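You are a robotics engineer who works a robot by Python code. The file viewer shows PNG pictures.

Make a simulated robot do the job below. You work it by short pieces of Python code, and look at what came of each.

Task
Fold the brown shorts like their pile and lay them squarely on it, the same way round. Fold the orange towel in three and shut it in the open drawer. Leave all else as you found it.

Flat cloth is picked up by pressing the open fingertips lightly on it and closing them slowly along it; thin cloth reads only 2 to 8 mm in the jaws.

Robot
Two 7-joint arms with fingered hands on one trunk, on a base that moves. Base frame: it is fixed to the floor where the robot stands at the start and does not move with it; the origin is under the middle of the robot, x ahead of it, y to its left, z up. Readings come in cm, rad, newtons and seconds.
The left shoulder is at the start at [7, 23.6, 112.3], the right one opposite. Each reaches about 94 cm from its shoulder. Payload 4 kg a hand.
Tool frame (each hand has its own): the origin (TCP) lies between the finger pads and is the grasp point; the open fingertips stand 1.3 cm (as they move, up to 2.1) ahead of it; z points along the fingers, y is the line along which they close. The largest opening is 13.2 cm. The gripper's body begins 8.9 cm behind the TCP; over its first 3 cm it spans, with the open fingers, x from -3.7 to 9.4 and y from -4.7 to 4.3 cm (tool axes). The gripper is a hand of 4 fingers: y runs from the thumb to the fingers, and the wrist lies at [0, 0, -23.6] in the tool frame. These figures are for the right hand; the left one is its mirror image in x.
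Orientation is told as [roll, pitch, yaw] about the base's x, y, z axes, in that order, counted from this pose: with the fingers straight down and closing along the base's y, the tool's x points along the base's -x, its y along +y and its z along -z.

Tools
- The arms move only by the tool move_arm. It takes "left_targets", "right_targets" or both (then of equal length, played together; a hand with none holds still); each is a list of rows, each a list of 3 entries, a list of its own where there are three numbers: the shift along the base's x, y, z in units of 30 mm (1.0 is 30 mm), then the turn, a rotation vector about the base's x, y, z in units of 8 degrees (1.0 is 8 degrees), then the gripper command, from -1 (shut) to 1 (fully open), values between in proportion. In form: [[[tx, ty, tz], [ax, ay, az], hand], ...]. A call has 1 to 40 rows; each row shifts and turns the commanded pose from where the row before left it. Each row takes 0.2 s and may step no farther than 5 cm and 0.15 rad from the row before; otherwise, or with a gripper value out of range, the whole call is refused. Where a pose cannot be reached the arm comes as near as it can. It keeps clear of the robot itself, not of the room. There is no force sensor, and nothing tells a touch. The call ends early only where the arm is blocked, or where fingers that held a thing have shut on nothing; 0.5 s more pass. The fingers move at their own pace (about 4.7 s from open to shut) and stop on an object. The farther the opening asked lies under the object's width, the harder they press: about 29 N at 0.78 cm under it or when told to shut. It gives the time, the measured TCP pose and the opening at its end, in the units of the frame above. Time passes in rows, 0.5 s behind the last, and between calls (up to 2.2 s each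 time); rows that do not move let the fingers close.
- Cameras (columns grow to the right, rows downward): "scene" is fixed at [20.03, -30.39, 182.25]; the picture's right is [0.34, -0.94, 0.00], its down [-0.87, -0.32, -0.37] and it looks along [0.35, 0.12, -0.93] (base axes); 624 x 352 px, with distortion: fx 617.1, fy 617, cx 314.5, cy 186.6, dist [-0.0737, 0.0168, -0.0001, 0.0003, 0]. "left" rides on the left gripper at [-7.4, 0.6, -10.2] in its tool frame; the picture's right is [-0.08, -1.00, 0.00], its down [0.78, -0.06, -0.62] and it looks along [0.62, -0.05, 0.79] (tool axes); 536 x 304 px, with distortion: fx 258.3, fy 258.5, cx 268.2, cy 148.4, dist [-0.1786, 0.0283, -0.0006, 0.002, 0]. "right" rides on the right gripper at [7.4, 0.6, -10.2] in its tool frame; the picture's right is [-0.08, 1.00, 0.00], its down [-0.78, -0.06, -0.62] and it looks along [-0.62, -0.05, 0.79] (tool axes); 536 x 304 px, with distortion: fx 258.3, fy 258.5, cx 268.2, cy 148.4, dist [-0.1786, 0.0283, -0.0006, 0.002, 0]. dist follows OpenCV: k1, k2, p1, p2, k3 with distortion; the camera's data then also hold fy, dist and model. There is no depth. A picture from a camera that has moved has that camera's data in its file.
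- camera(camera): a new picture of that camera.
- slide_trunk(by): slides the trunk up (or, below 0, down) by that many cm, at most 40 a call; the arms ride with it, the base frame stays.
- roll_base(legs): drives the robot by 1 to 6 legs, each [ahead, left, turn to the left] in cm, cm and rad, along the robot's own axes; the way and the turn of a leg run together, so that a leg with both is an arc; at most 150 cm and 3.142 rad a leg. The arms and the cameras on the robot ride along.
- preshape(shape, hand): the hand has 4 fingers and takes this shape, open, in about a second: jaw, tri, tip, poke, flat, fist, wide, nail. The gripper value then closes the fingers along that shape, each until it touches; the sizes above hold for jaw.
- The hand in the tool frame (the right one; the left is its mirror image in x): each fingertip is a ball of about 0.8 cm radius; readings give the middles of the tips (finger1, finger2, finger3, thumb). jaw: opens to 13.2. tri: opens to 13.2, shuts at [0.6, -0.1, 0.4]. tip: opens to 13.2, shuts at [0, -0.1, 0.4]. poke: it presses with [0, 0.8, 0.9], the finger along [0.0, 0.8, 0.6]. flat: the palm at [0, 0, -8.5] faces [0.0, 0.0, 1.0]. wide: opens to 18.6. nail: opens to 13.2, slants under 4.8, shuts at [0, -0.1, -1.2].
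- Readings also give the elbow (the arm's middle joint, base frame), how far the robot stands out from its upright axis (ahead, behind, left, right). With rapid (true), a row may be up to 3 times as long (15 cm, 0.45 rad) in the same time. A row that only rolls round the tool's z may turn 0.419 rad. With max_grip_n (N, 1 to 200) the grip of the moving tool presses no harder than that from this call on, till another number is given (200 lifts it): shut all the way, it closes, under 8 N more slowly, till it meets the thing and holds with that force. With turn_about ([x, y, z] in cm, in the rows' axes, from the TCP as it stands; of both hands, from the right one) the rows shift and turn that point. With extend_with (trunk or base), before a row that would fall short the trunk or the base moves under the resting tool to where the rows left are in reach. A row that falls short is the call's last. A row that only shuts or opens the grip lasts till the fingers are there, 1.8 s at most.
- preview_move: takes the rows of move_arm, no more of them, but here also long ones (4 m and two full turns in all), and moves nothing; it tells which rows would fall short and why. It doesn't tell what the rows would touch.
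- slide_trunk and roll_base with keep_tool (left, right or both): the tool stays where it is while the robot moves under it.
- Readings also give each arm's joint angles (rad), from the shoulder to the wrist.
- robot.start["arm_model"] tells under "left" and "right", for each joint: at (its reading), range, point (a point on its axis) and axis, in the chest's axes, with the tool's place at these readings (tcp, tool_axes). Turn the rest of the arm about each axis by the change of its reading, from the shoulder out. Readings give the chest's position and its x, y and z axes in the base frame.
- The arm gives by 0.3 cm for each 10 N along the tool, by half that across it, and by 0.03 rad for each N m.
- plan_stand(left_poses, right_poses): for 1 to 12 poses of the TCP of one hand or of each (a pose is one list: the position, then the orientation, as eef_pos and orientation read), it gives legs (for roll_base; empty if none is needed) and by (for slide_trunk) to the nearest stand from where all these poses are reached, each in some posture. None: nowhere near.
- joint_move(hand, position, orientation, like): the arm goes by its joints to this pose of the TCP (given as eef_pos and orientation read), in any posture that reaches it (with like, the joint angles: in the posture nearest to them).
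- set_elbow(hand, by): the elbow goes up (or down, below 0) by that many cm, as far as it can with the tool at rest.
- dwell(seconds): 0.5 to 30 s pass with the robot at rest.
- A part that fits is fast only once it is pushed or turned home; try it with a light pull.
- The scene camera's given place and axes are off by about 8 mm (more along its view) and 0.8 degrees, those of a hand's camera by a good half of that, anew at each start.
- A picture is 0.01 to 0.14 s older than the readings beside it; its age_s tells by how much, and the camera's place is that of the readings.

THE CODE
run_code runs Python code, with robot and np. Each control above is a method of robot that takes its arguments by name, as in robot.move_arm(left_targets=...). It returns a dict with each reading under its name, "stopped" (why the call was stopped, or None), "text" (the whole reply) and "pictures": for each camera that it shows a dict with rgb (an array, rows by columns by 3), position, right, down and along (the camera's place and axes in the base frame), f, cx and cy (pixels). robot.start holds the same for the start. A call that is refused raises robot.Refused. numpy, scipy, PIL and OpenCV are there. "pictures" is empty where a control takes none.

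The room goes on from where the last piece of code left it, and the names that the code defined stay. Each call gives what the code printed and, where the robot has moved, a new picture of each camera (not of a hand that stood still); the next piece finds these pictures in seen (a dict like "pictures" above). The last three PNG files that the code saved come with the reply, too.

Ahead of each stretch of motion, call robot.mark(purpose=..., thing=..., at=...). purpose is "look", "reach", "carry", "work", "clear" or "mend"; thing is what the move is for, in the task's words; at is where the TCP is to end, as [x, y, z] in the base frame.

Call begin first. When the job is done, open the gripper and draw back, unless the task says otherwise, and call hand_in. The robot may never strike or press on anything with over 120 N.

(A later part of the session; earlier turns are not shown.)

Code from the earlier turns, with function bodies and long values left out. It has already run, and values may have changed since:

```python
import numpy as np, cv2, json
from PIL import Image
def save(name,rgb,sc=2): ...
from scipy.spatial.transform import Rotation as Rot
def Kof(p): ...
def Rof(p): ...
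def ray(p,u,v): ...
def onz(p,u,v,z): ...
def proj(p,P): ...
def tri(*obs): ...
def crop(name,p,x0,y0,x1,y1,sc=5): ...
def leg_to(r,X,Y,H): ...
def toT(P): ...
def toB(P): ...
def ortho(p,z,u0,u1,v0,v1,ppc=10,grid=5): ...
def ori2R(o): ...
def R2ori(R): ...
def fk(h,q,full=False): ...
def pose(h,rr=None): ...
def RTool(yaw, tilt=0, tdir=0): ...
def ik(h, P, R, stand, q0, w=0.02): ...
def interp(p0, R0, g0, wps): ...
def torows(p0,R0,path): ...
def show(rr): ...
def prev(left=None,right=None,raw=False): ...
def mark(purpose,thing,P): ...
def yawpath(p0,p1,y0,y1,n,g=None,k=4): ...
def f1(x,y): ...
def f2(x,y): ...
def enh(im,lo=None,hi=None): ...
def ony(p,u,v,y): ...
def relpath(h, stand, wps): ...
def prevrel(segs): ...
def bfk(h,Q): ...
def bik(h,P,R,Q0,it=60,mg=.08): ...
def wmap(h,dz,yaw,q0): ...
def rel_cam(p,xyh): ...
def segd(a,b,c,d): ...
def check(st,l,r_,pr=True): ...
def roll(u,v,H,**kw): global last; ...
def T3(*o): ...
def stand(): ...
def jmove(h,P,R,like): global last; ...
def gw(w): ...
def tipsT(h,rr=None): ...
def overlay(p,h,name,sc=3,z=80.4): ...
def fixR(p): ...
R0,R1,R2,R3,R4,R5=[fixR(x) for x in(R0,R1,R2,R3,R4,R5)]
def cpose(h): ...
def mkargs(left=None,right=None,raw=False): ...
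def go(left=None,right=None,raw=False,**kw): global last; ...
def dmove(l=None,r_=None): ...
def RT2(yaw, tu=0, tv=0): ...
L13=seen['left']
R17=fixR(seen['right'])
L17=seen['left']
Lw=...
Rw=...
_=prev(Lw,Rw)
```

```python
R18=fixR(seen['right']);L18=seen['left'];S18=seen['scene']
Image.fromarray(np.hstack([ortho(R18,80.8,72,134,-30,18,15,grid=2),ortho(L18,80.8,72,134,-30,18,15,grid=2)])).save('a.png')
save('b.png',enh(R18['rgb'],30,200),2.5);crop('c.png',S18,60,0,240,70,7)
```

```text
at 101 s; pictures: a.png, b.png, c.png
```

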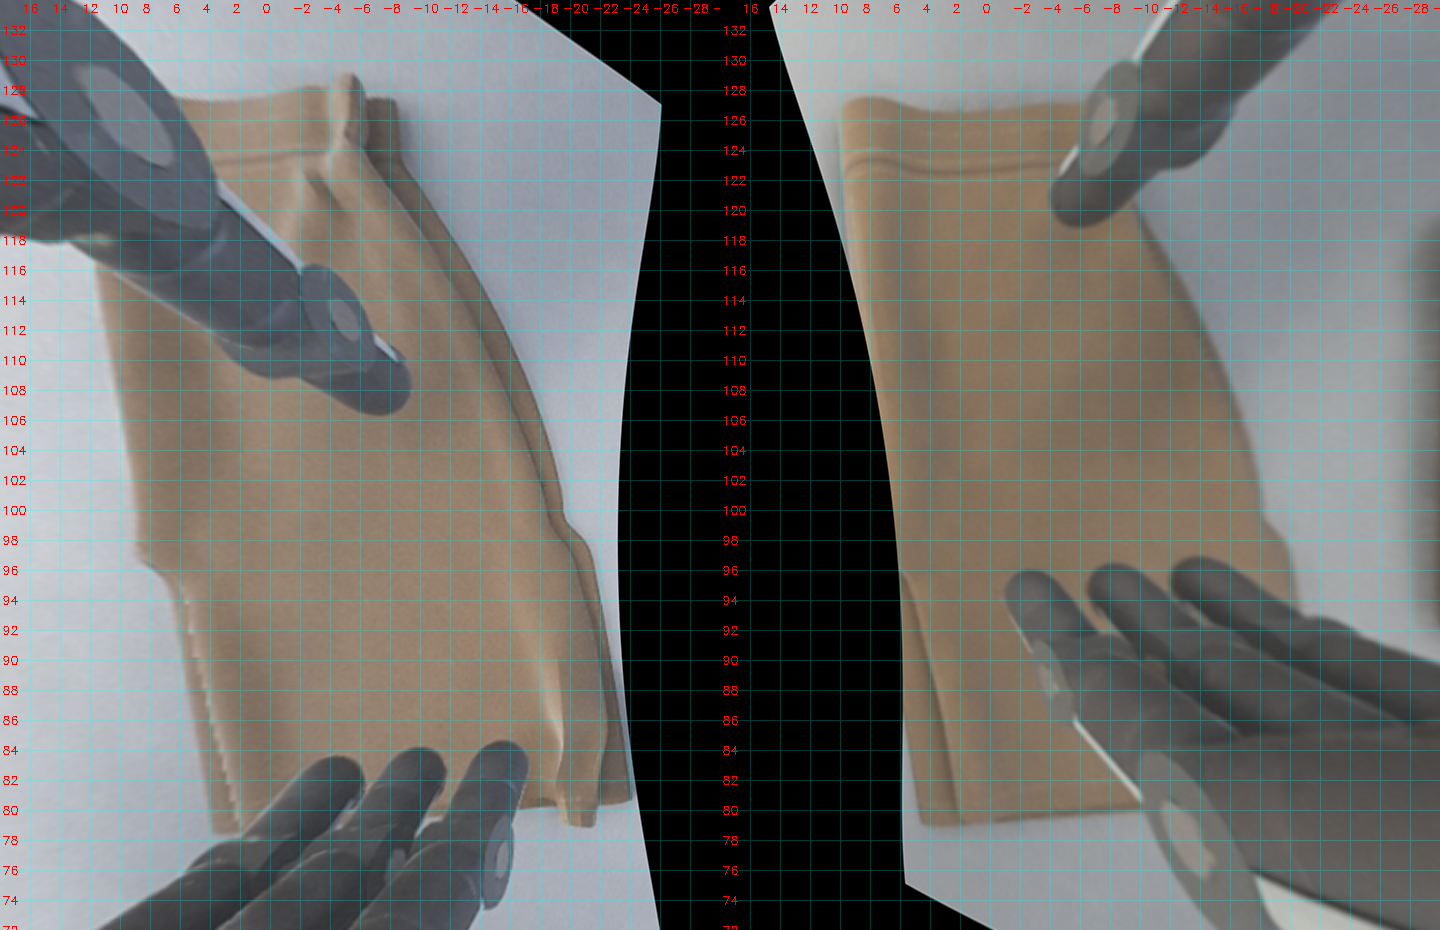

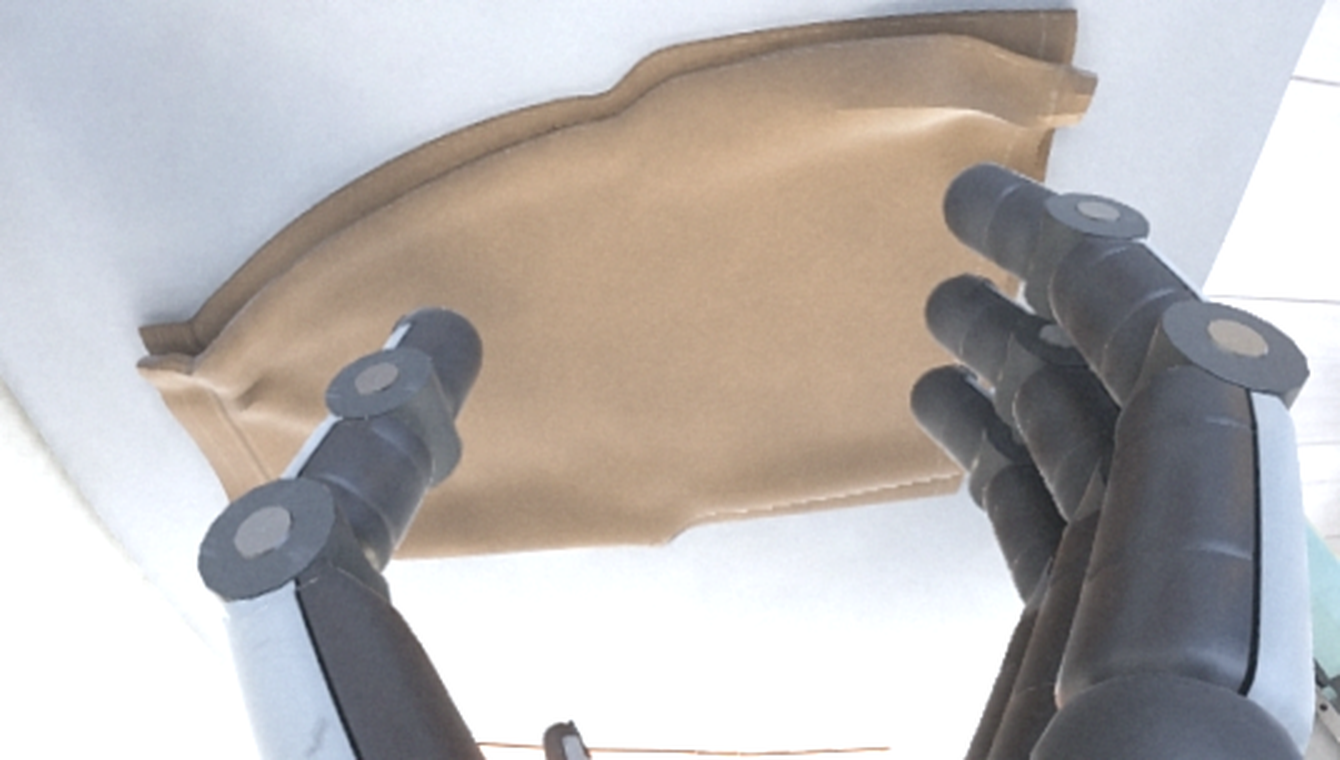

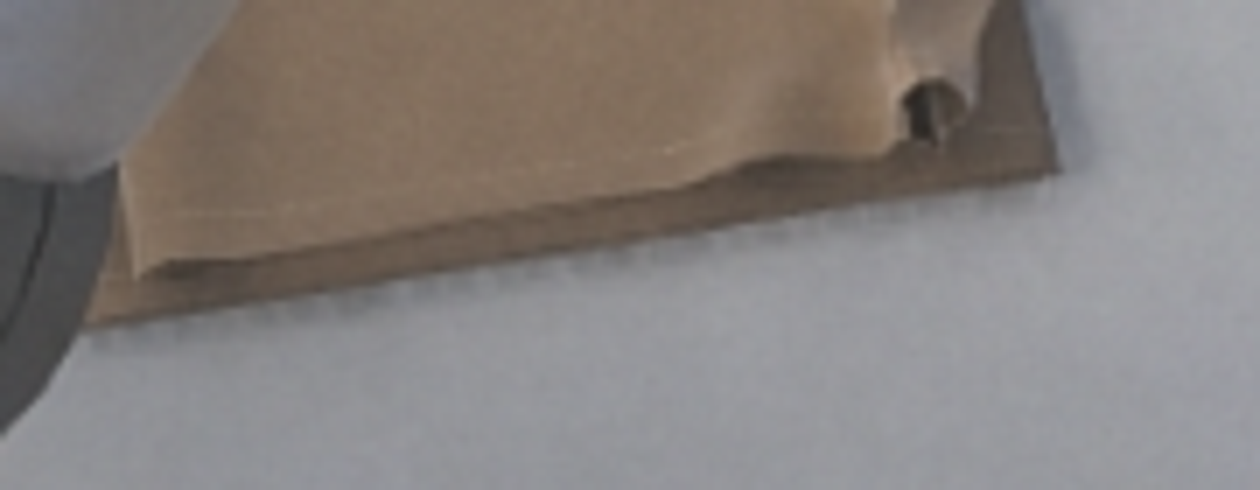

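```python
def f3(x,y): return 329.5-x/7,259.5-y/7
for n,a,b,c in[('far-left',(582,102),(259,178),(178,355)),('far-right',(1043,88),(1095,141),(793,99)),('near-left',(497,508),(298,1042),(765,995)),('band far',(978,89),(975,148),(718,133))]:
    print(n,*T3((R1,*f1(*a)),(R2,*f2(*b)),(R3,*f3(*c))))
print('waist near corner',toT(onz(R3,*f3(1192,378),83)))
Image.fromarray(np.hstack([ortho(R2,83.3,82,124,-64,-26,18,grid=2),ortho(L13,83.3,82,124,-64,-26,18,grid=2)])).save('a.png')
st=stand()
A0=([98.5,2.6,81.5],RTool(95));B0=([99.9,-15,81.8],RTool(95))
A1=([98.5,2.6,111],RTool(95));B1=([99.9,-15,111],RTool(95))
print('lift',prevrel([(st,A0,B0),(st,A1,B1)]))
for s2 in[(58,-17,-30,125.6),(59,-17,-26,125.6),(58,-17,-35,125.6),(60,-17,-30,125.6)]:
    segs=[(st,A1,B1),(s2,([113,-60,111],RT2(1,5,-15)),([95.4,-60,111],RT2(1,0,-15))),(s2,([113,-52,100],RT2(1,0,-20)),([95.4,-52,100],RT2(1,0,-20))),(s2,([113,-35.5,86.5],RT2(1,0,-40)),([95.4,-35.5,86.5],RT2(1,0,-40))),(s2,([113,-29,88],RT2(1,0,-35)),([95.4,-29,88],RT2(1,0,-35)))]
    print(s2,prevrel(segs))
```

```text
far-left [117.99 -32.26  83.41] [0.13, 0.1, 0.11]
far-right [119.51 -59.26  82.44] [0.12, 0.15, 0.09]
near-left [ 91.03 -32.3   82.72] [0.12, 0.17, 0.1]
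band far [119.02 -54.99  82.61] [0.11, 0.12, 0.06]
waist near corner [ 99.92 -58.4   83.  ]
lift every row is in reach
(58, -17, -30, 125.6) right hand would fall short: row 4, 5 (row 4: the arm would meet the robot's body; short by 6.4 cm and 0.105 rad; no clear posture reaches the last pose from here; it does with the base -7.1 cm ahead and 7.1 to the left and the trunk moved by 15.0; it does with the tool turned by [0.227, 0.122, 0.0] rad about the base axes; with extend_with the robot looks for a place from which the rows are in reach)
(59, -17, -26, 125.6) right hand would fall short: row 4, 5 (row 4: joint 2, 5 at its end (1 is at the shoulder); short by 3.3 cm and 0.07 rad; the last pose is in reach with the trunk moved by 20.0 cm; with extend_with the robot looks for a place from which the rows are in reach)
(58, -17, -35, 125.6) right hand would fall short: row 4, 5 (row 4: the arm would meet the robot's body; short by 8.4 cm and 0.14 rad; no clear posture reaches the last pose from here; it does with the base -7.1 cm ahead and 7.1 to the left and the trunk moved by 15.0; it does with the tool turned by [0.454, 0.279, 0.0] rad about the base axes; with extend_with the robot looks for a place from which the rows are in reach)
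(60, -17, -30, 125.6) right hand would fall short: row 4, 5 (row 4: joint 2, 5 at its end (1 is at the shoulder); short by 5.2 cm and 0.087 rad; no clear posture reaches the last pose from here; it does with the base -7.1 cm ahead and 7.1 to the left and the trunk moved by 15.0; it does with the tool turned by [0.227, 0.122, 0.0] rad about the base axes; with extend_with the robot looks for a place from which the rows are in reach)
at 101 s; pictures: scene, a.png
```

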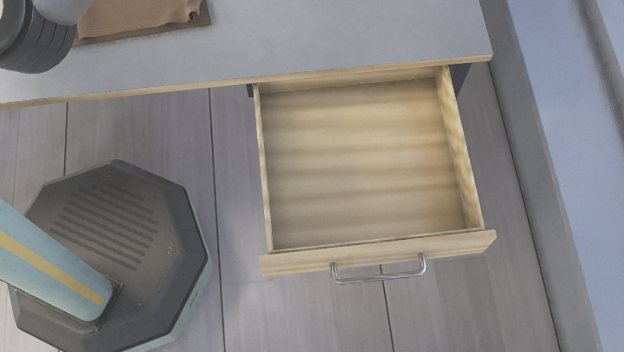

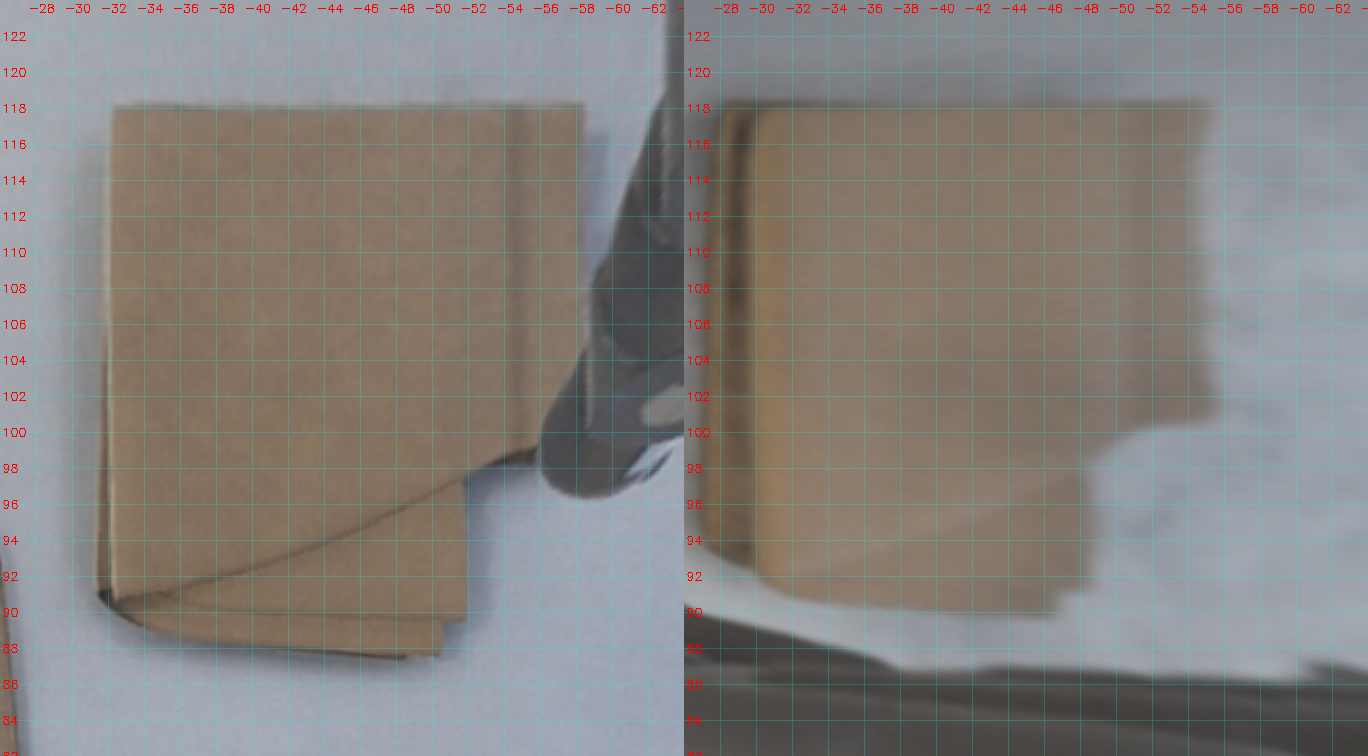

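```python
def short(t):
    import re
    return ' | '.join(re.sub(r';[^;]*extend_with.*','',l)[:130] for l in t.split('\n'))
for s2 in[(56,-17,-22,125.6),(54,-17,-25,125.6),(57,-17,-18,125.6),(56,-17,-22,132),(54,-17,-18,130)]:
  for te in(30,38):
    segs=[(st,A1,B1),(s2,([113.3,-59,110],RT2(1,14,-22)),([95.7,-59,110],RT2(1,0,-20))),(s2,([113.3,-52,100],RT2(1,10,-22)),([95.7,-52,100],RT2(1,0,-22))),(s2,([113.3,-35.5,86],RT2(1,0,-te)),([95.7,-35.5,86],RT2(1,0,-te))),(s2,([113.3,-29,88],RT2(1,0,-te+10)),([95.7,-29,88],RT2(1,0,-te+10)))]
    print(s2,te,short(prevrel(segs)))
```

```text
(56, -17, -22, 125.6) 30 left hand would fall short: row 2, 3 (row 2: the arm would meet the other arm; short by 18.7 cm and 0.925 rad; another posture of  | right hand would fall short: row 3 (row 3: the arm would meet the other arm; short by 10.2 cm and 0.017 rad; another posture of th
(56, -17, -22, 125.6) 38 left hand would fall short: row 2, 3 (row 2: the arm would meet the other arm; short by 18.7 cm and 0.925 rad; another posture of  | right hand would fall short: row 3, 4, 5 (row 3: the arm would meet the other arm; short by 10.2 cm and 0.017 rad; the last pose i
(54, -17, -25, 125.6) 30 left hand would fall short: row 2 (row 2: the arm would meet the other arm; short by 18.2 cm and 0.908 rad; another posture of the | right hand would fall short: row 3 (row 3: the arm would meet the other arm; short by 11.7 cm and 0.035 rad; another posture of th
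(54, -17, -25, 125.6) 38 left hand would fall short: row 2 (row 2: the arm would meet the other arm; short by 18.2 cm and 0.908 rad; another posture of the | right hand would fall short: row 3, 4, 5 (row 3: the arm would meet the other arm; short by 11.7 cm and 0.035 rad; the last pose i
(57, -17, -18, 125.6) 30 left hand would fall short: row 2 (row 2: the arm would meet the other arm; short by 21.4 cm and 1.03 rad; another posture of the  | right hand would fall short: row 3 (row 3: the arm would meet the other arm; short by 9.5 cm and 0.017 rad; another posture of the
(57, -17, -18, 125.6) 38 left hand would fall short: row 2 (row 2: the arm would meet the other arm; short by 21.4 cm and 1.03 rad; another posture of the  | right hand would fall short: row 3 (row 3: the arm would meet the other arm; short by 9.5 cm and 0.017 rad; another posture of the
(56, -17, -22, 132) 30 left hand would fall short: row 2, 3 (row 2: the arm would meet the other arm; short by 19.1 cm and 0.925 rad; another posture of  | right hand would fall short: row 3 (row 3: the arm would meet the other arm; short by 9.9 cm and 0.017 rad; another posture of the
(56, -17, -22, 132) 38 left hand would fall short: row 2, 3 (row 2: the arm would meet the other arm; short by 19.1 cm and 0.925 rad; another posture of  | right hand would fall short: row 3, 4, 5 (row 3: the arm would meet the other arm; short by 9.9 cm and 0.017 rad; the last pose is
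(54, -17, -18, 130) 30 left hand would fall short: row 2 (row 2: the arm would meet the other arm; short by 22.1 cm and 1.03 rad; another posture of the  | right hand would fall short: row 3 (row 3: the arm would meet the other arm; short by 11.3 cm and 0.035 rad; the last pose is in r
(54, -17, -18, 130) 38 left hand would fall short: row 2 (row 2: the arm would meet the other arm; short by 22.1 cm and 1.03 rad; another posture of the  | right hand would fall short: row 3 (row 3: the arm would meet the other arm; short by 11.3 cm and 0.035 rad; the last pose is in r
at 101 s; pictures: scene
```

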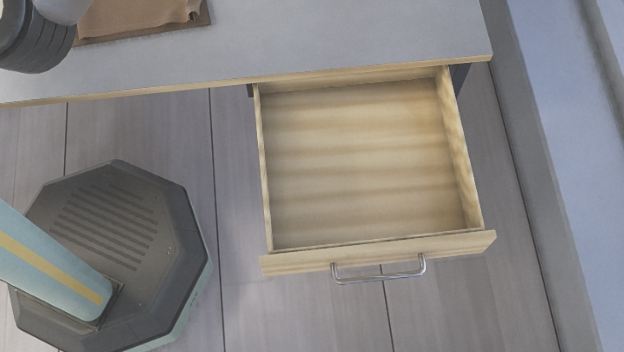

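```python
for s2 in[(58,-17,-28,125.6),(57,-17,-26,125.6),(58,-18,-24,125.6),(56,-18,-28,125.6),(58,-18,-26,131)]:
  for te,tu in((28,0),(35,-6)):
    segs=[(st,A1,B1),(s2,([113.3,-59,109],RT2(1,6,-22)),([95.7,-59,109],RT2(1,5,-20))),(s2,([113.3,-52,100],RT2(1,3,-22)),([95.7,-52,100],RT2(1,3,-22))),(s2,([113.3,-35.5,85.5],RT2(1,tu,-te)),([95.7,-35.5,85.5],RT2(1,tu,-te))),(s2,([113.3,-31,87],RT2(1,tu,-te+14)),([95.7,-31,87],RT2(1,tu,-te+14)))]
    print(s2,te,short(prevrel(segs)))
```

```text
(58, -17, -28, 125.6) 28 every row is in reach
(58, -17, -28, 125.6) 35 right hand would fall short: row 4, 5 (row 4: joint 2, 5 at its end (1 is at the shoulder); short by 3.2 cm and 0.052 rad; another
(57, -17, -26, 125.6) 28 every row is in reach
(57, -17, -26, 125.6) 35 right hand would fall short: row 4 (row 4: joint 2, 5 at its end (1 is at the shoulder); short by 2.3 cm and 0.035 rad; another po
(58, -18, -24, 125.6) 28 every row is in reach
(58, -18, -24, 125.6) 35 right hand would fall short: row 4 (row 4: joint 2, 5 at its end (1 is at the shoulder); short by 1.9 cm and 0.035 rad; another po
(56, -18, -28, 125.6) 28 every row is in reach
(56, -18, -28, 125.6) 35 right hand would fall short: row 4, 5 (row 4: joint 2, 5 at its end (1 is at the shoulder); short by 4.5 cm and 0.07 rad; another 
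(58, -18, -26, 131) 28 every row is in reach
(58, -18, -26, 131) 35 right hand would fall short: row 4, 5 (row 4: joint 2, 5 at its end (1 is at the shoulder); short by 3.4 cm and 0.052 rad; another
at 101 s; pictures: scene
```

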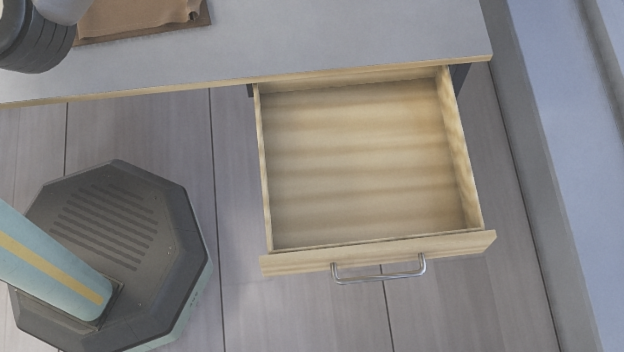

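```python
Lw=[([98.6,2.6,86],RT2(95,-2,0),gw(7.2),7),([98.5,2.6,82.4],None,None,3),([98.5,2.6,81.2],None,None,3)]
Rw=[([99.7,-15.2,86],RT2(95,-2,0),gw(7.2),7),([99.9,-15,82.8],None,None,3),([99.9,-15,81.55],None,None,3)]
_=prev(Lw,Rw)
if 'every row' in _['text']:
    mark('reach','brown shorts, cross-fold line',[98.5,2.6,81.2])
    r=go(Lw,Rw)
    print(tipsT('left'),tipsT('right'))
```

```text
every row is in reach
left fingertips at the last pose, as now bent (base frame): [[81.7, 45.0, 80.9], [82.9, 43.1, 80.8], [84.1, 41.1, 80.8], [92.1, 48.6, 80.6]]
right fingertips at the last pose, as now bent (base frame): [[92.8, 26.0, 81.2], [91.6, 28.0, 81.2], [90.4, 30.0, 81.1], [100.8, 33.5, 80.9]]
left aim-measured [-0.18  0.07 -0.31]
right aim-measured [ 0.03 -0.22 -0.39]
t 104.3 stopped None
left [98.68  2.53 81.51] ori [ 1.83 -0.17 95.1 ] w 7.13 q [ 1.7   0.37 -2.16  1.88 -1.   -0.02  0.51] elb [107.17  25.28 128.1 ]
   tips [[-2.35, 4.31, 0.5], [0.13, 4.43, 0.52], [2.39, 4.46, 0.59], [0.0, -4.44, 0.45]]
right [ 99.87 -14.78  81.94] ori [ 1.6  -0.29 95.1 ] w 7.13 q [ 1.69  0.12 -2.18  1.44 -1.01  0.21 -0.86] elb [ 78.82 -26.43 127.88]
   tips [[2.34, 4.42, 0.41], [0.01, 4.37, 0.57], [-2.26, 4.34, 0.47], [0.06, -4.45, 0.27]]
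base [55.57 16.76] -30.3 chest z 125.68
[[ 94.16   4.49  81.16]
 [ 94.26   2.01  81.13]
 [ 94.43  -0.24  81.06]
 [103.08   2.93  80.92]] [[ 95.67 -17.51  81.64]
 [ 95.51 -15.18  81.49]
 [ 95.34 -12.92  81.6 ]
 [104.3  -14.45  81.55]]
at 104 s; pictures: scene, right, left
```

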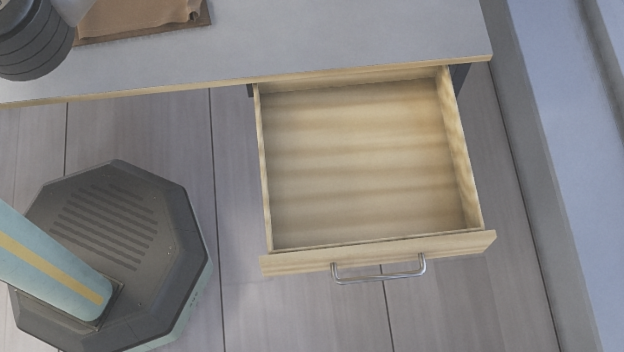

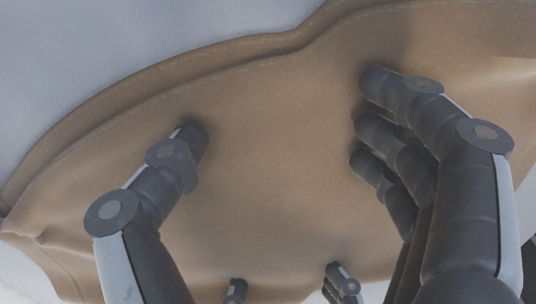

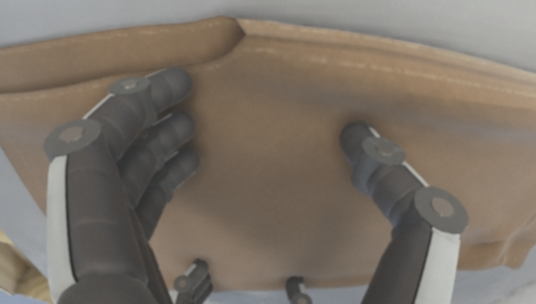

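```python
mark('work','brown shorts, cross fold',[98.5,2.6,87])
w=[([0,0,0],-1,18),([0,0,0],-1,3),([0,0,5.8],None,6)]
r=go(*dmove(w,w))
```

```text
left aim-measured [-0.21  0.09 -0.09]
right aim-measured [ 0.08 -0.23  0.03]
t 113.2 stopped None
left [98.71  2.51 87.09] ori [ 2.18 -0.23 95.1 ] w 1.15 q [ 1.8   0.41 -2.09  1.97 -1.08  0.06  0.56] elb [107.02  26.8  131.51]
   tips [[-2.28, 0.81, 0.39], [-0.07, 1.32, 0.52], [2.34, 1.05, 0.32], [-0.07, -0.73, -0.08]]
right [ 99.82 -14.77  87.32] ori [ 2.01 -0.23 95.1 ] w 1.12 q [ 1.78  0.15 -2.13  1.51 -1.08  0.26 -0.83] elb [ 77.87 -27.06 131.4 ]
   tips [[2.28, 0.66, 0.26], [0.0, 1.37, 0.47], [-2.33, 0.83, 0.31], [-0.03, -0.8, 0.04]]
base [55.57 16.76] -30.3 chest z 125.63
at 113 s; pictures: scene, right, left
```

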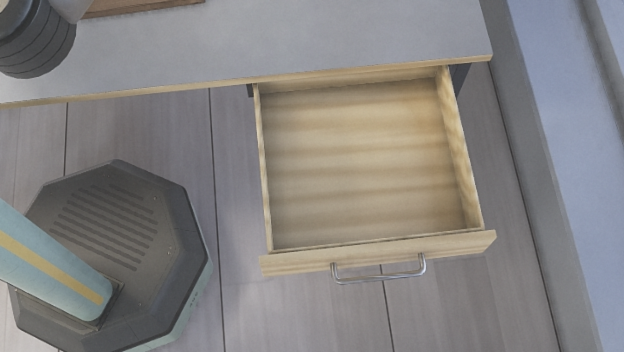

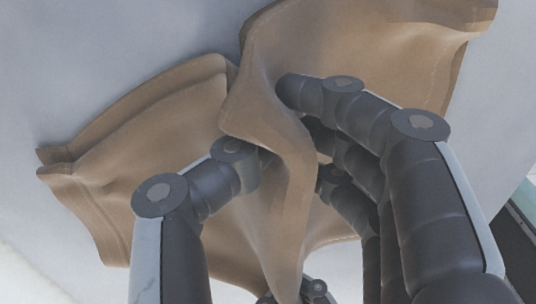

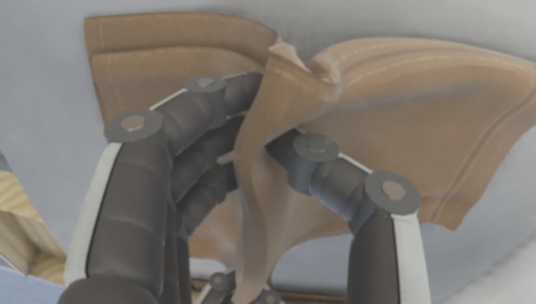

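```python
S2=(57,-17.5,-25,125.65)
(pL,RLe,_),=relpath('left',S2,[([113.3,-58.5,111],RT2(1,6,-20))]);(pR,RRe,_),=relpath('right',S2,[([95.9,-58.8,111],RT2(1,5,-18))])
pl,Rl=cpose('left');pr,Rr_=cpose('right');d0=pl-pr;print('gap',np.linalg.norm(d0),np.linalg.norm(pL-pR),pL,pR)
m0=(pl+pr)/2;m1=(pL+pR)/2;a0=np.arctan2(d0[1],d0[0]);d1=pL-pR;a1=np.arctan2(d1[1],d1[0]);hl=np.linalg.norm(d0[:2])/2
def slerp(Ra,Rb,t): return Rot.from_rotvec(Rot.from_matrix(Rb@Ra.T).as_rotvec()*t).as_matrix()@Ra
Lp=[];Rp=[];N=34
for i in range(1,N+1):
    tz=min(1,i/17);z=m0[2]+(111-m0[2])*np.sin(tz*np.pi/2)
    t=np.clip((i-11)/(N-11),0,1);t=t*t*(3-2*t)*.6+.4*t
    m=m0+(m1-m0)*t;m[2]=z;a=a0+(a1-a0)*t;e=np.array([np.cos(a),np.sin(a),0])*hl
    Lp.append((m+e,slerp(Rl,RLe,t),-1));Rp.append((m-e,slerp(Rr_,RRe,t),-1))
_=prev(Lp,Rp,raw=True)
if 'every row' in _['text']:
    mark('carry','brown shorts to their pile',pL)
    r=go(Lp,Rp,raw=True)
```

```text
gap 17.659062829040508 17.402586014727806 [107.82 -29.29 110.98] [ 90.47 -27.97 110.98]
every row is in reach
left fingertips at the last pose, as now bent (base frame): [[111.9, 22.9, 110.7], [109.7, 22.5, 110.0], [107.6, 21.3, 110.1], [110.2, 20.8, 111.3]]
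right fingertips at the last pose, as now bent (base frame): [[91.0, 14.5, 110.3], [92.9, 16.0, 110.1], [95.2, 16.4, 110.6], [93.6, 14.2, 111.2]]
left aim-measured [0.02 0.2  0.01]
right aim-measured [ 0.06 -0.    0.1 ]
t 120.6 stopped None
left [107.92 -29.5  110.99] ori [-20.11  -5.27  -3.51] w 0.9 q [ 2.13 -0.2  -2.27  0.98 -0.72  0.72 -1.19] elb [ 94.01  10.35 141.81]
   tips [[-2.33, 0.69, 0.26], [-0.07, 1.32, 0.52], [2.26, 0.79, 0.31], [-0.02, -0.7, -0.01]]
right [ 90.28 -27.96 110.9 ] ori [-17.99  -4.81  -3.91] w 0.93 q [ 2.43  0.43 -2.2   1.98 -1.3   0.36  0.9 ] elb [ 63.06 -29.46 149.01]
   tips [[2.28, 0.66, 0.26], [0.0, 1.37, 0.47], [-2.33, 0.83, 0.31], [0.02, -0.67, 0.02]]
base [55.57 16.76] -30.3 chest z 125.57
at 121 s; pictures: scene, right, left
```

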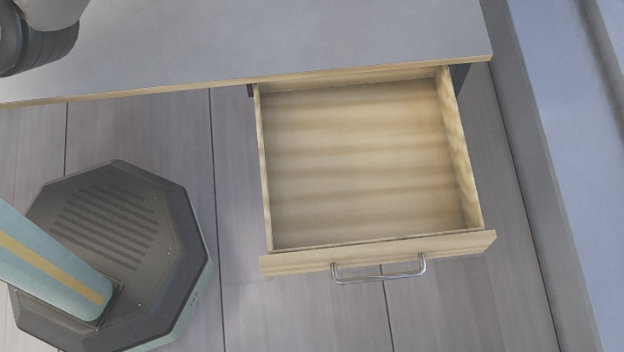

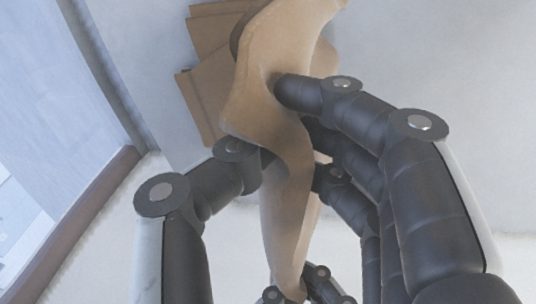

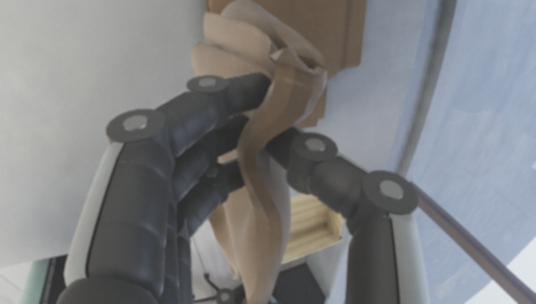

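```python
R19=fixR(seen['right']);L19=seen['left']
mark('carry','brown shorts to their pile',[113.3,-58.5,111])
r=roll(*S2[:3])
```

```text
leg [ 17.18 -29.69   0.09]
t 123.6 stopped None
left [114.36 -57.6  111.16] ori [-20.28  -5.39   2.51] w 0.9 q [ 2.14 -0.2  -2.26  0.99 -0.72  0.72 -1.19] elb [ 96.51 -19.52 141.91]
   tips [[-2.33, 0.69, 0.26], [-0.07, 1.32, 0.52], [2.26, 0.79, 0.31], [-0.02, -0.7, -0.01]]
right [ 96.65 -57.88 111.09] ori [-18.16  -4.81   2.1 ] w 0.93 q [ 2.43  0.43 -2.2   1.98 -1.3   0.36  0.9 ] elb [ 69.82 -62.42 149.1 ]
   tips [[2.28, 0.66, 0.26], [0.0, 1.37, 0.47], [-2.33, 0.83, 0.31], [0.02, -0.67, 0.02]]
base [ 57.11 -17.53] -24.1 chest z 125.56
at 124 s; pictures: scene, right, left
```

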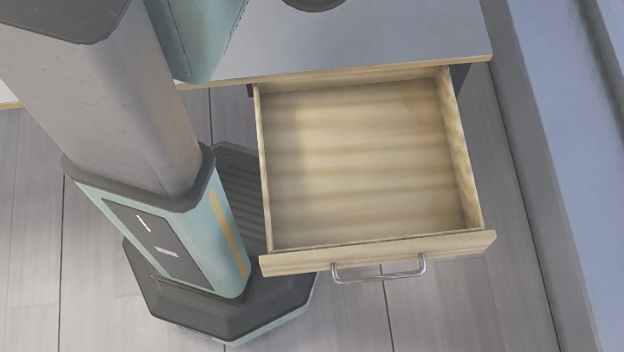

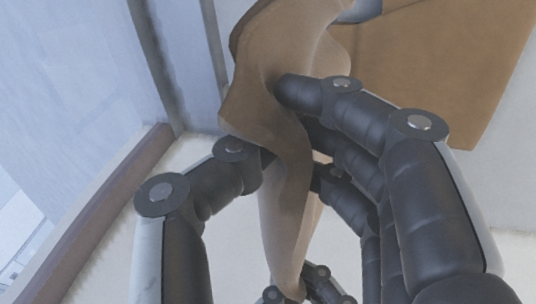

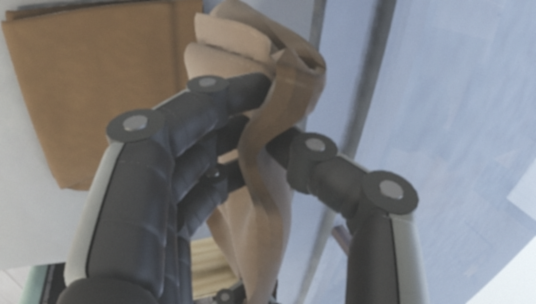

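```python
R20=fixR(seen['right']);L20=seen['left'];S20=seen['scene']
def drawT(p,pts,name,sc=3,lo=30,hi=210):
    im=cv2.resize(enh(p['rgb'],lo,hi),None,fx=sc,fy=sc,interpolation=cv2.INTER_CUBIC)
    for poly,col in pts:
        P=np.array(poly,float);P=np.concatenate([np.linspace(a,b,8) for a,b in zip(P[:-1],P[1:])]);q=(proj(p,toB(P))+.5)*sc
        cv2.polylines(im,[q.astype(np.int32)],False,col,1)
    Image.fromarray(im).save(name)
PILE=[[118.2,-32.2,83],[118.7,-58.7,82.8],[99.9,-58.4,82.8],[99.4,-54.8,82.8],[91,-32.3,83],[118.2,-32.2,83]]
pl,_=pose('left');pr,_=pose('right')
lines=[(PILE,(0,255,0)),([pl,pl-[0,0,24.5],pr-[0,0,24.5],pr],(255,0,0))]
drawT(R20,lines,'a.png');drawT(L20,lines,'b.png')
```

```text
at 124 s; pictures: a.png, b.png
```

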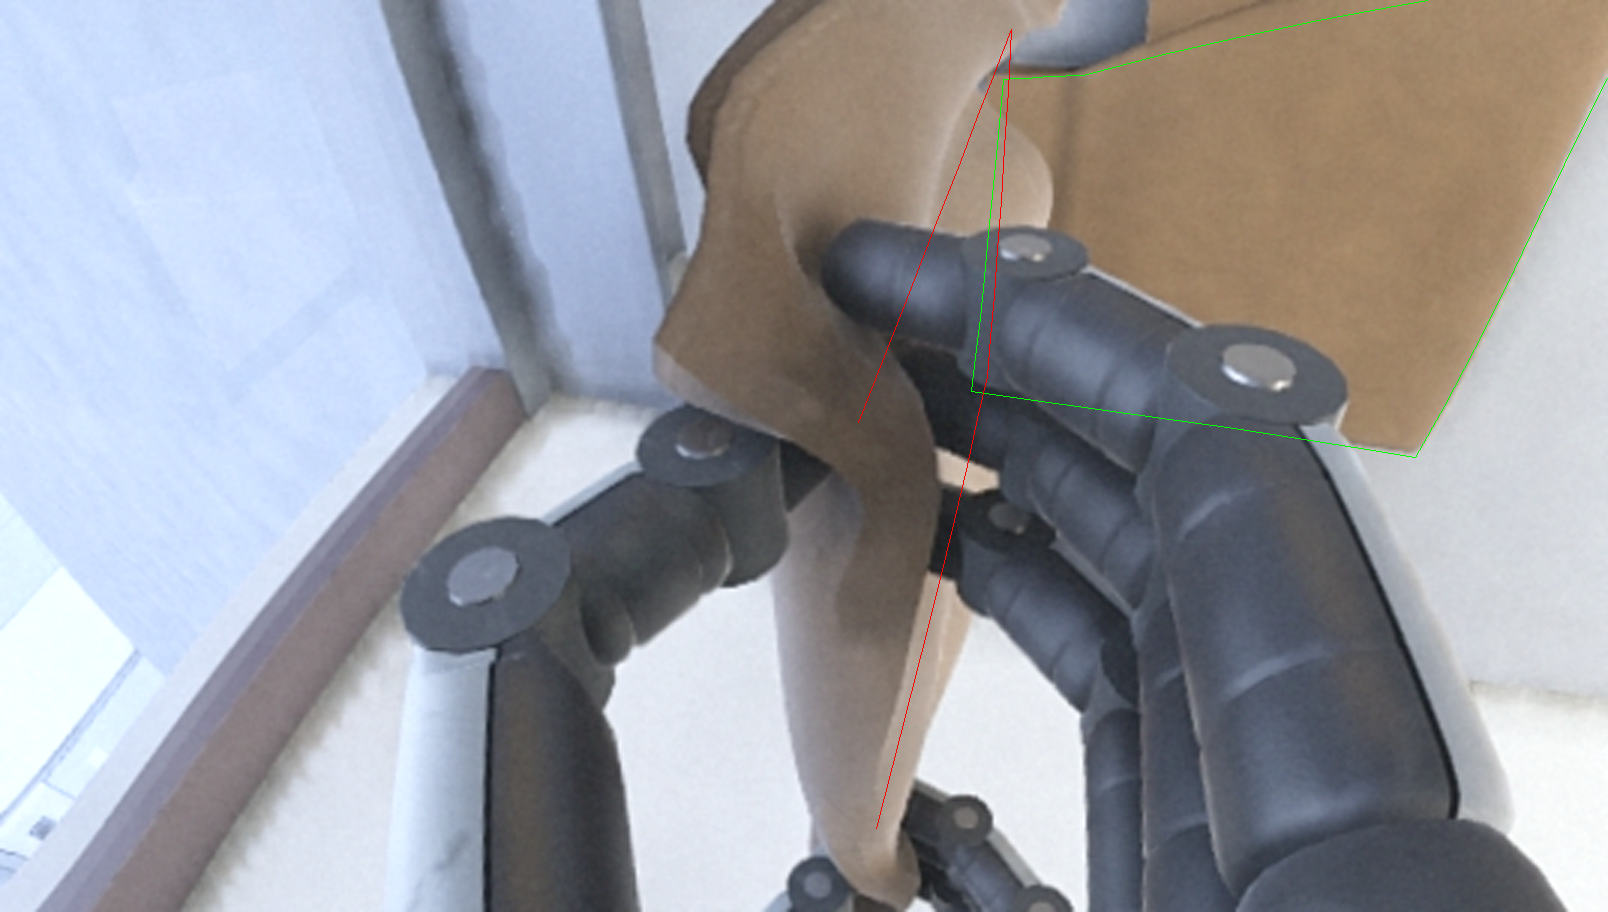

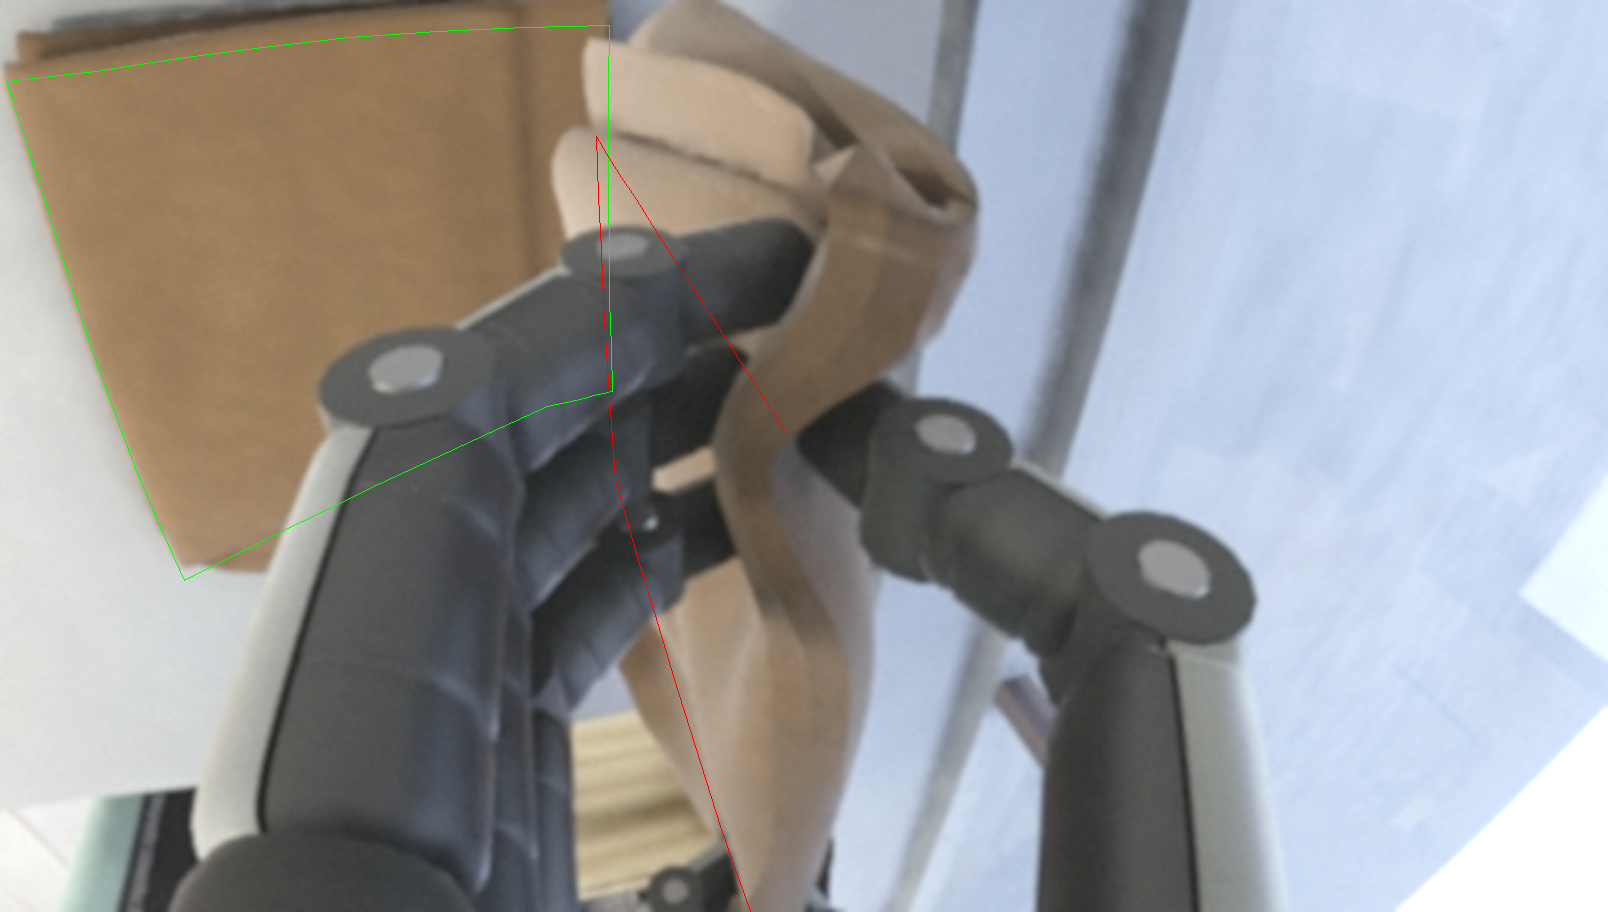

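```python
def pair(v,z,tu,tv,n,g=None,dz=0): return ([113.9,v+.15,z+dz],RT2(1,tu,tv),g,n),([96.3,v-.15,z],RT2(1,tu,tv),g,n)
W=[pair(-59.5,108,5,-20,4),pair(-53.7,99.7,3,-21,8),pair(-45,92,2,-24,8),pair(-38.3,87.2,0,-28,6),pair(-35.5,85.4,0,-29,4)]
Lw=[w[0] for w in W];Rw=[w[1] for w in W]
_=prev(Lw,Rw)
if 'every row' in _['text']:
    mark('carry','brown shorts onto their pile',[113.9,-35.4,85.4])
    r=go(Lw,Rw)
```

```text
every row is in reach
left fingertips at the last pose, as now bent (base frame): [[119.8, 19.8, 84.7], [117.5, 19.2, 84.2], [115.6, 17.8, 84.7], [118.2, 17.8, 85.6]]
right fingertips at the last pose, as now bent (base frame): [[100.0, 9.8, 84.7], [101.7, 11.3, 84.1], [104.0, 12.0, 84.5], [102.5, 9.9, 85.5]]
left aim-measured [0.09 0.22 0.03]
right aim-measured [-0.04  0.11  0.14]
t 133.2 stopped None
left [113.81 -35.57  85.37] ori [-28.82   0.52   0.79] w 0.9 q [ 1.71  0.56 -2.19  1.7  -0.52  0.06 -1.57] elb [108.11   3.4  127.58]
   tips [[-2.33, 0.69, 0.26], [-0.07, 1.32, 0.52], [2.26, 0.79, 0.31], [-0.02, -0.7, -0.01]]
right [ 96.34 -35.76  85.26] ori [-29.34   0.23   1.02] w 0.9 q [ 1.82 -0.38 -2.22  1.65 -1.34  0.15  1.49] elb [ 88.46 -40.84 131.01]
   tips [[2.28, 0.66, 0.26], [0.0, 1.37, 0.47], [-2.28, 0.69, 0.2], [0.02, -0.67, 0.02]]
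base [ 57.1  -17.57] -24.1 chest z 125.22
at 133 s; pictures: scene, right, left
```

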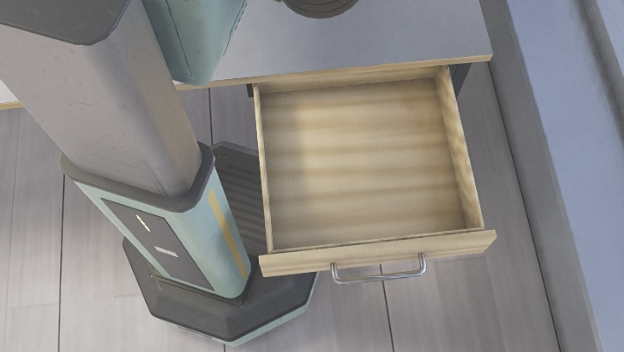

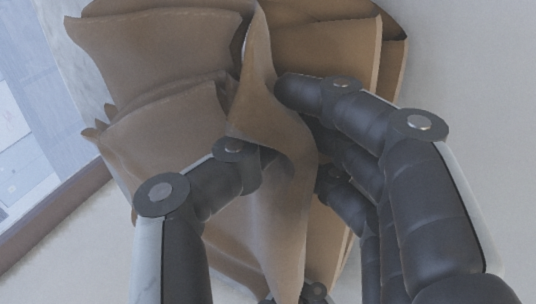

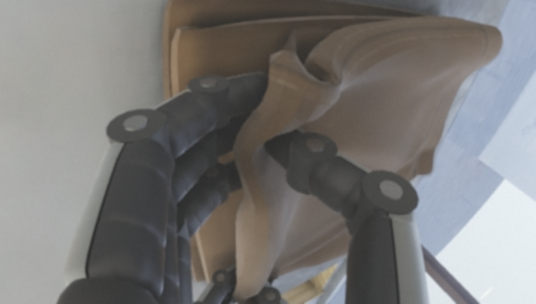

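```python
R21=fixR(seen['right']);L21=seen['left']
up=[[p[0],p[1],p[2]+1.8] for p in PILE]
drawT(R21,[(PILE,(0,255,0)),(up,(255,255,0))],'a.png',lo=20,hi=170);drawT(L21,[(PILE,(0,255,0)),(up,(255,255,0))],'b.png',lo=40,hi=180)
print('waist inner corner',T3((R21,81,133),(L21,433,174)))
```

```text
waist inner corner (array([102.36, -60.36,  86.17]), [0.24, 0.24])
at 133 s; pictures: a.png, b.png
```

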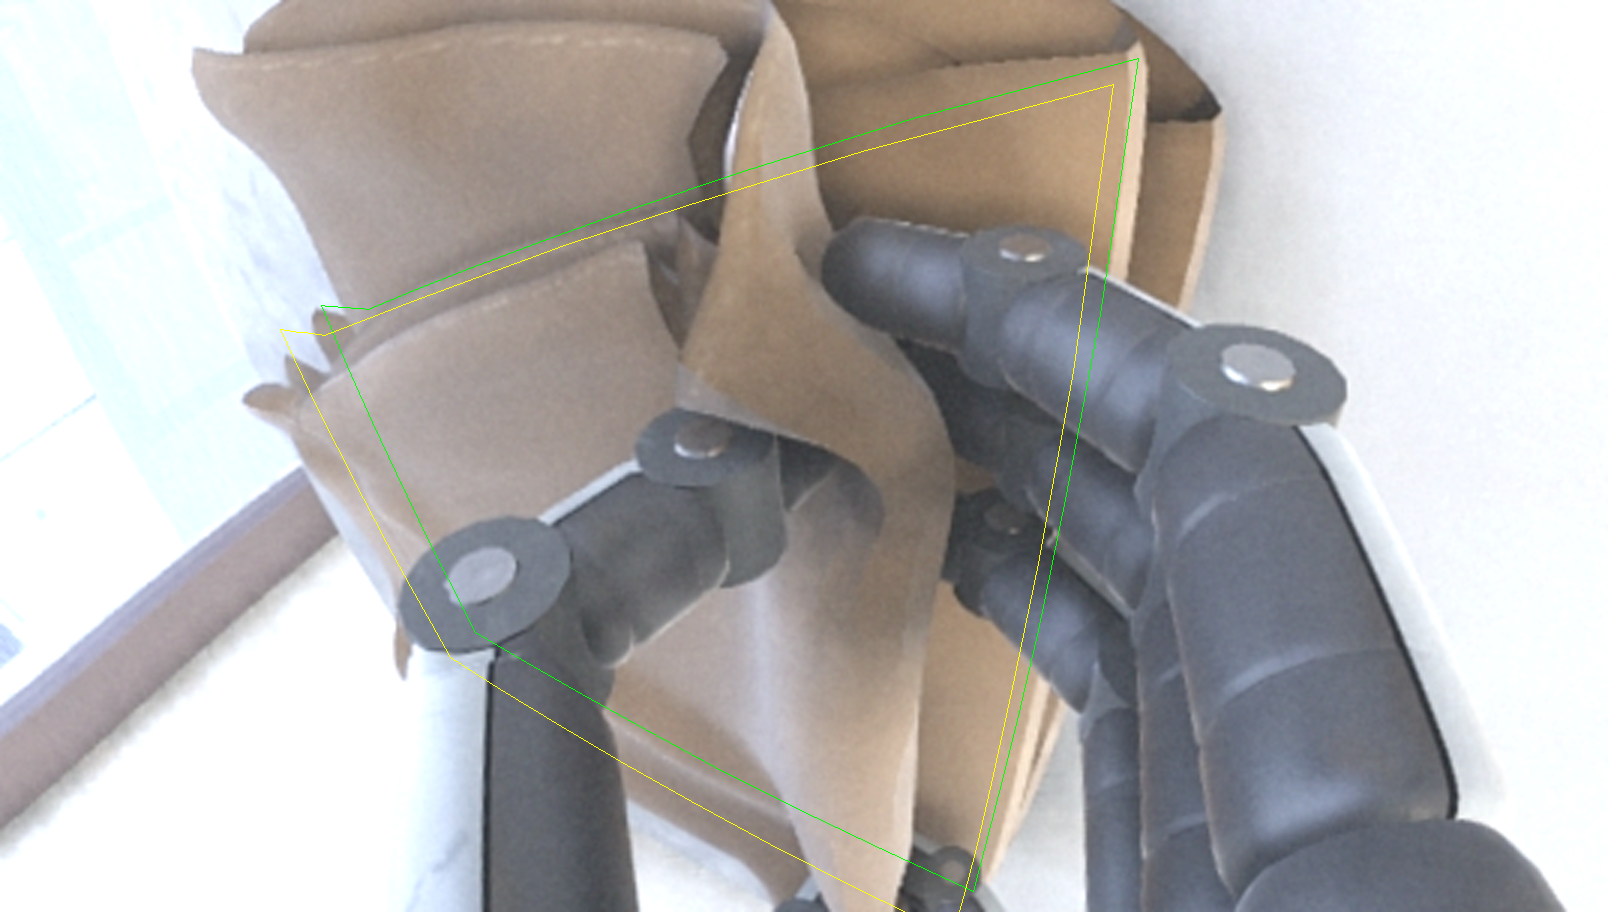

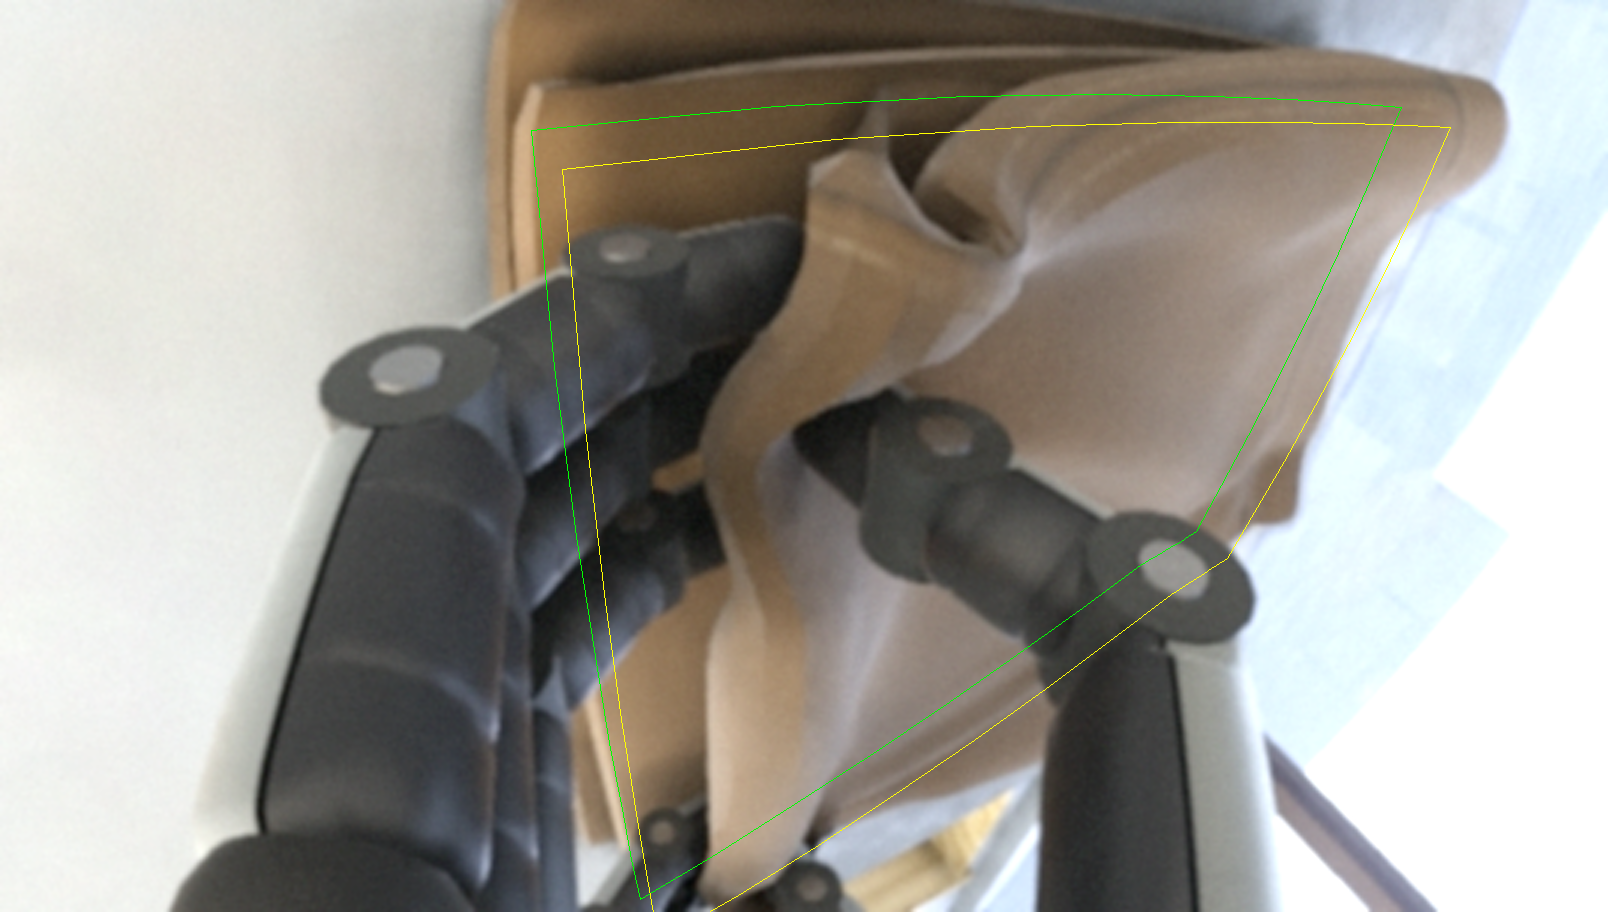

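```python
Lw=[([113.8,-34.0,85.5],RT2(-2,0,-42),None,5),([113.8,-33.2,87.3],RT2(-2,0,-34),gw(6),11),([113.8,-32.2,89],RT2(-2,0,-22),gw(8.5),5),([113,-34,100],RT2(-2,0,-8),gw(11),8)]
Rw=[([96.0,-33.6,85.0],RT2(-2,0,-26),None,5),([96,-33.0,86.2],RT2(-2,0,-20),gw(6),11),([96,-32.2,88],RT2(-2,0,-12),gw(8.5),5),([92,-38,100],RT2(-2,0,-4),gw(11),8)]
_=prev(Lw,Rw)
if 'every row' in _['text']:
    mark('clear','brown shorts',[113,-34,100])
    r=go(Lw,Rw)
```

```text
every row is in reach
left fingertips at the last pose, as now bent (base frame): [[118.4, 20.7, 99.5], [116.0, 20.4, 99.2], [114.1, 18.9, 99.5], [116.8, 18.5, 100.0]]
right fingertips at the last pose, as now bent (base frame): [[97.1, 6.0, 99.5], [98.9, 7.7, 99.2], [101.2, 8.0, 99.5], [99.7, 5.8, 99.9]]
left aim-measured [-0.07  0.31  0.09]
right aim-measured [-0.04  0.15  0.13]
t 139.6 stopped None
left [113.07 -34.31  99.91] ori [-8.42 -0.17 -1.91] w 10.01 q [ 2.06  0.35 -2.14  1.66 -0.99  0.4  -1.43] elb [105.03  -2.88 139.79]
   tips [[-2.31, 6.15, 0.66], [-0.03, 6.11, 0.6], [2.3, 6.11, 0.55], [0.0, -6.07, 0.4]]
right [ 92.04 -38.15  99.87] ori [-3.67  0.23 -2.14] w 10.01 q [ 2.08  0.26 -1.91  2.13 -1.21  0.3   1.45] elb [ 79.5  -59.97 141.29]
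   tips [[2.27, 6.17, 0.65], [0.05, 6.07, 0.66], [-2.37, 6.12, 0.63], [-0.05, -6.1, 0.38]]
base [ 57.1  -17.57] -24.1 chest z 125.58
at 140 s; pictures: scene, right, left
```

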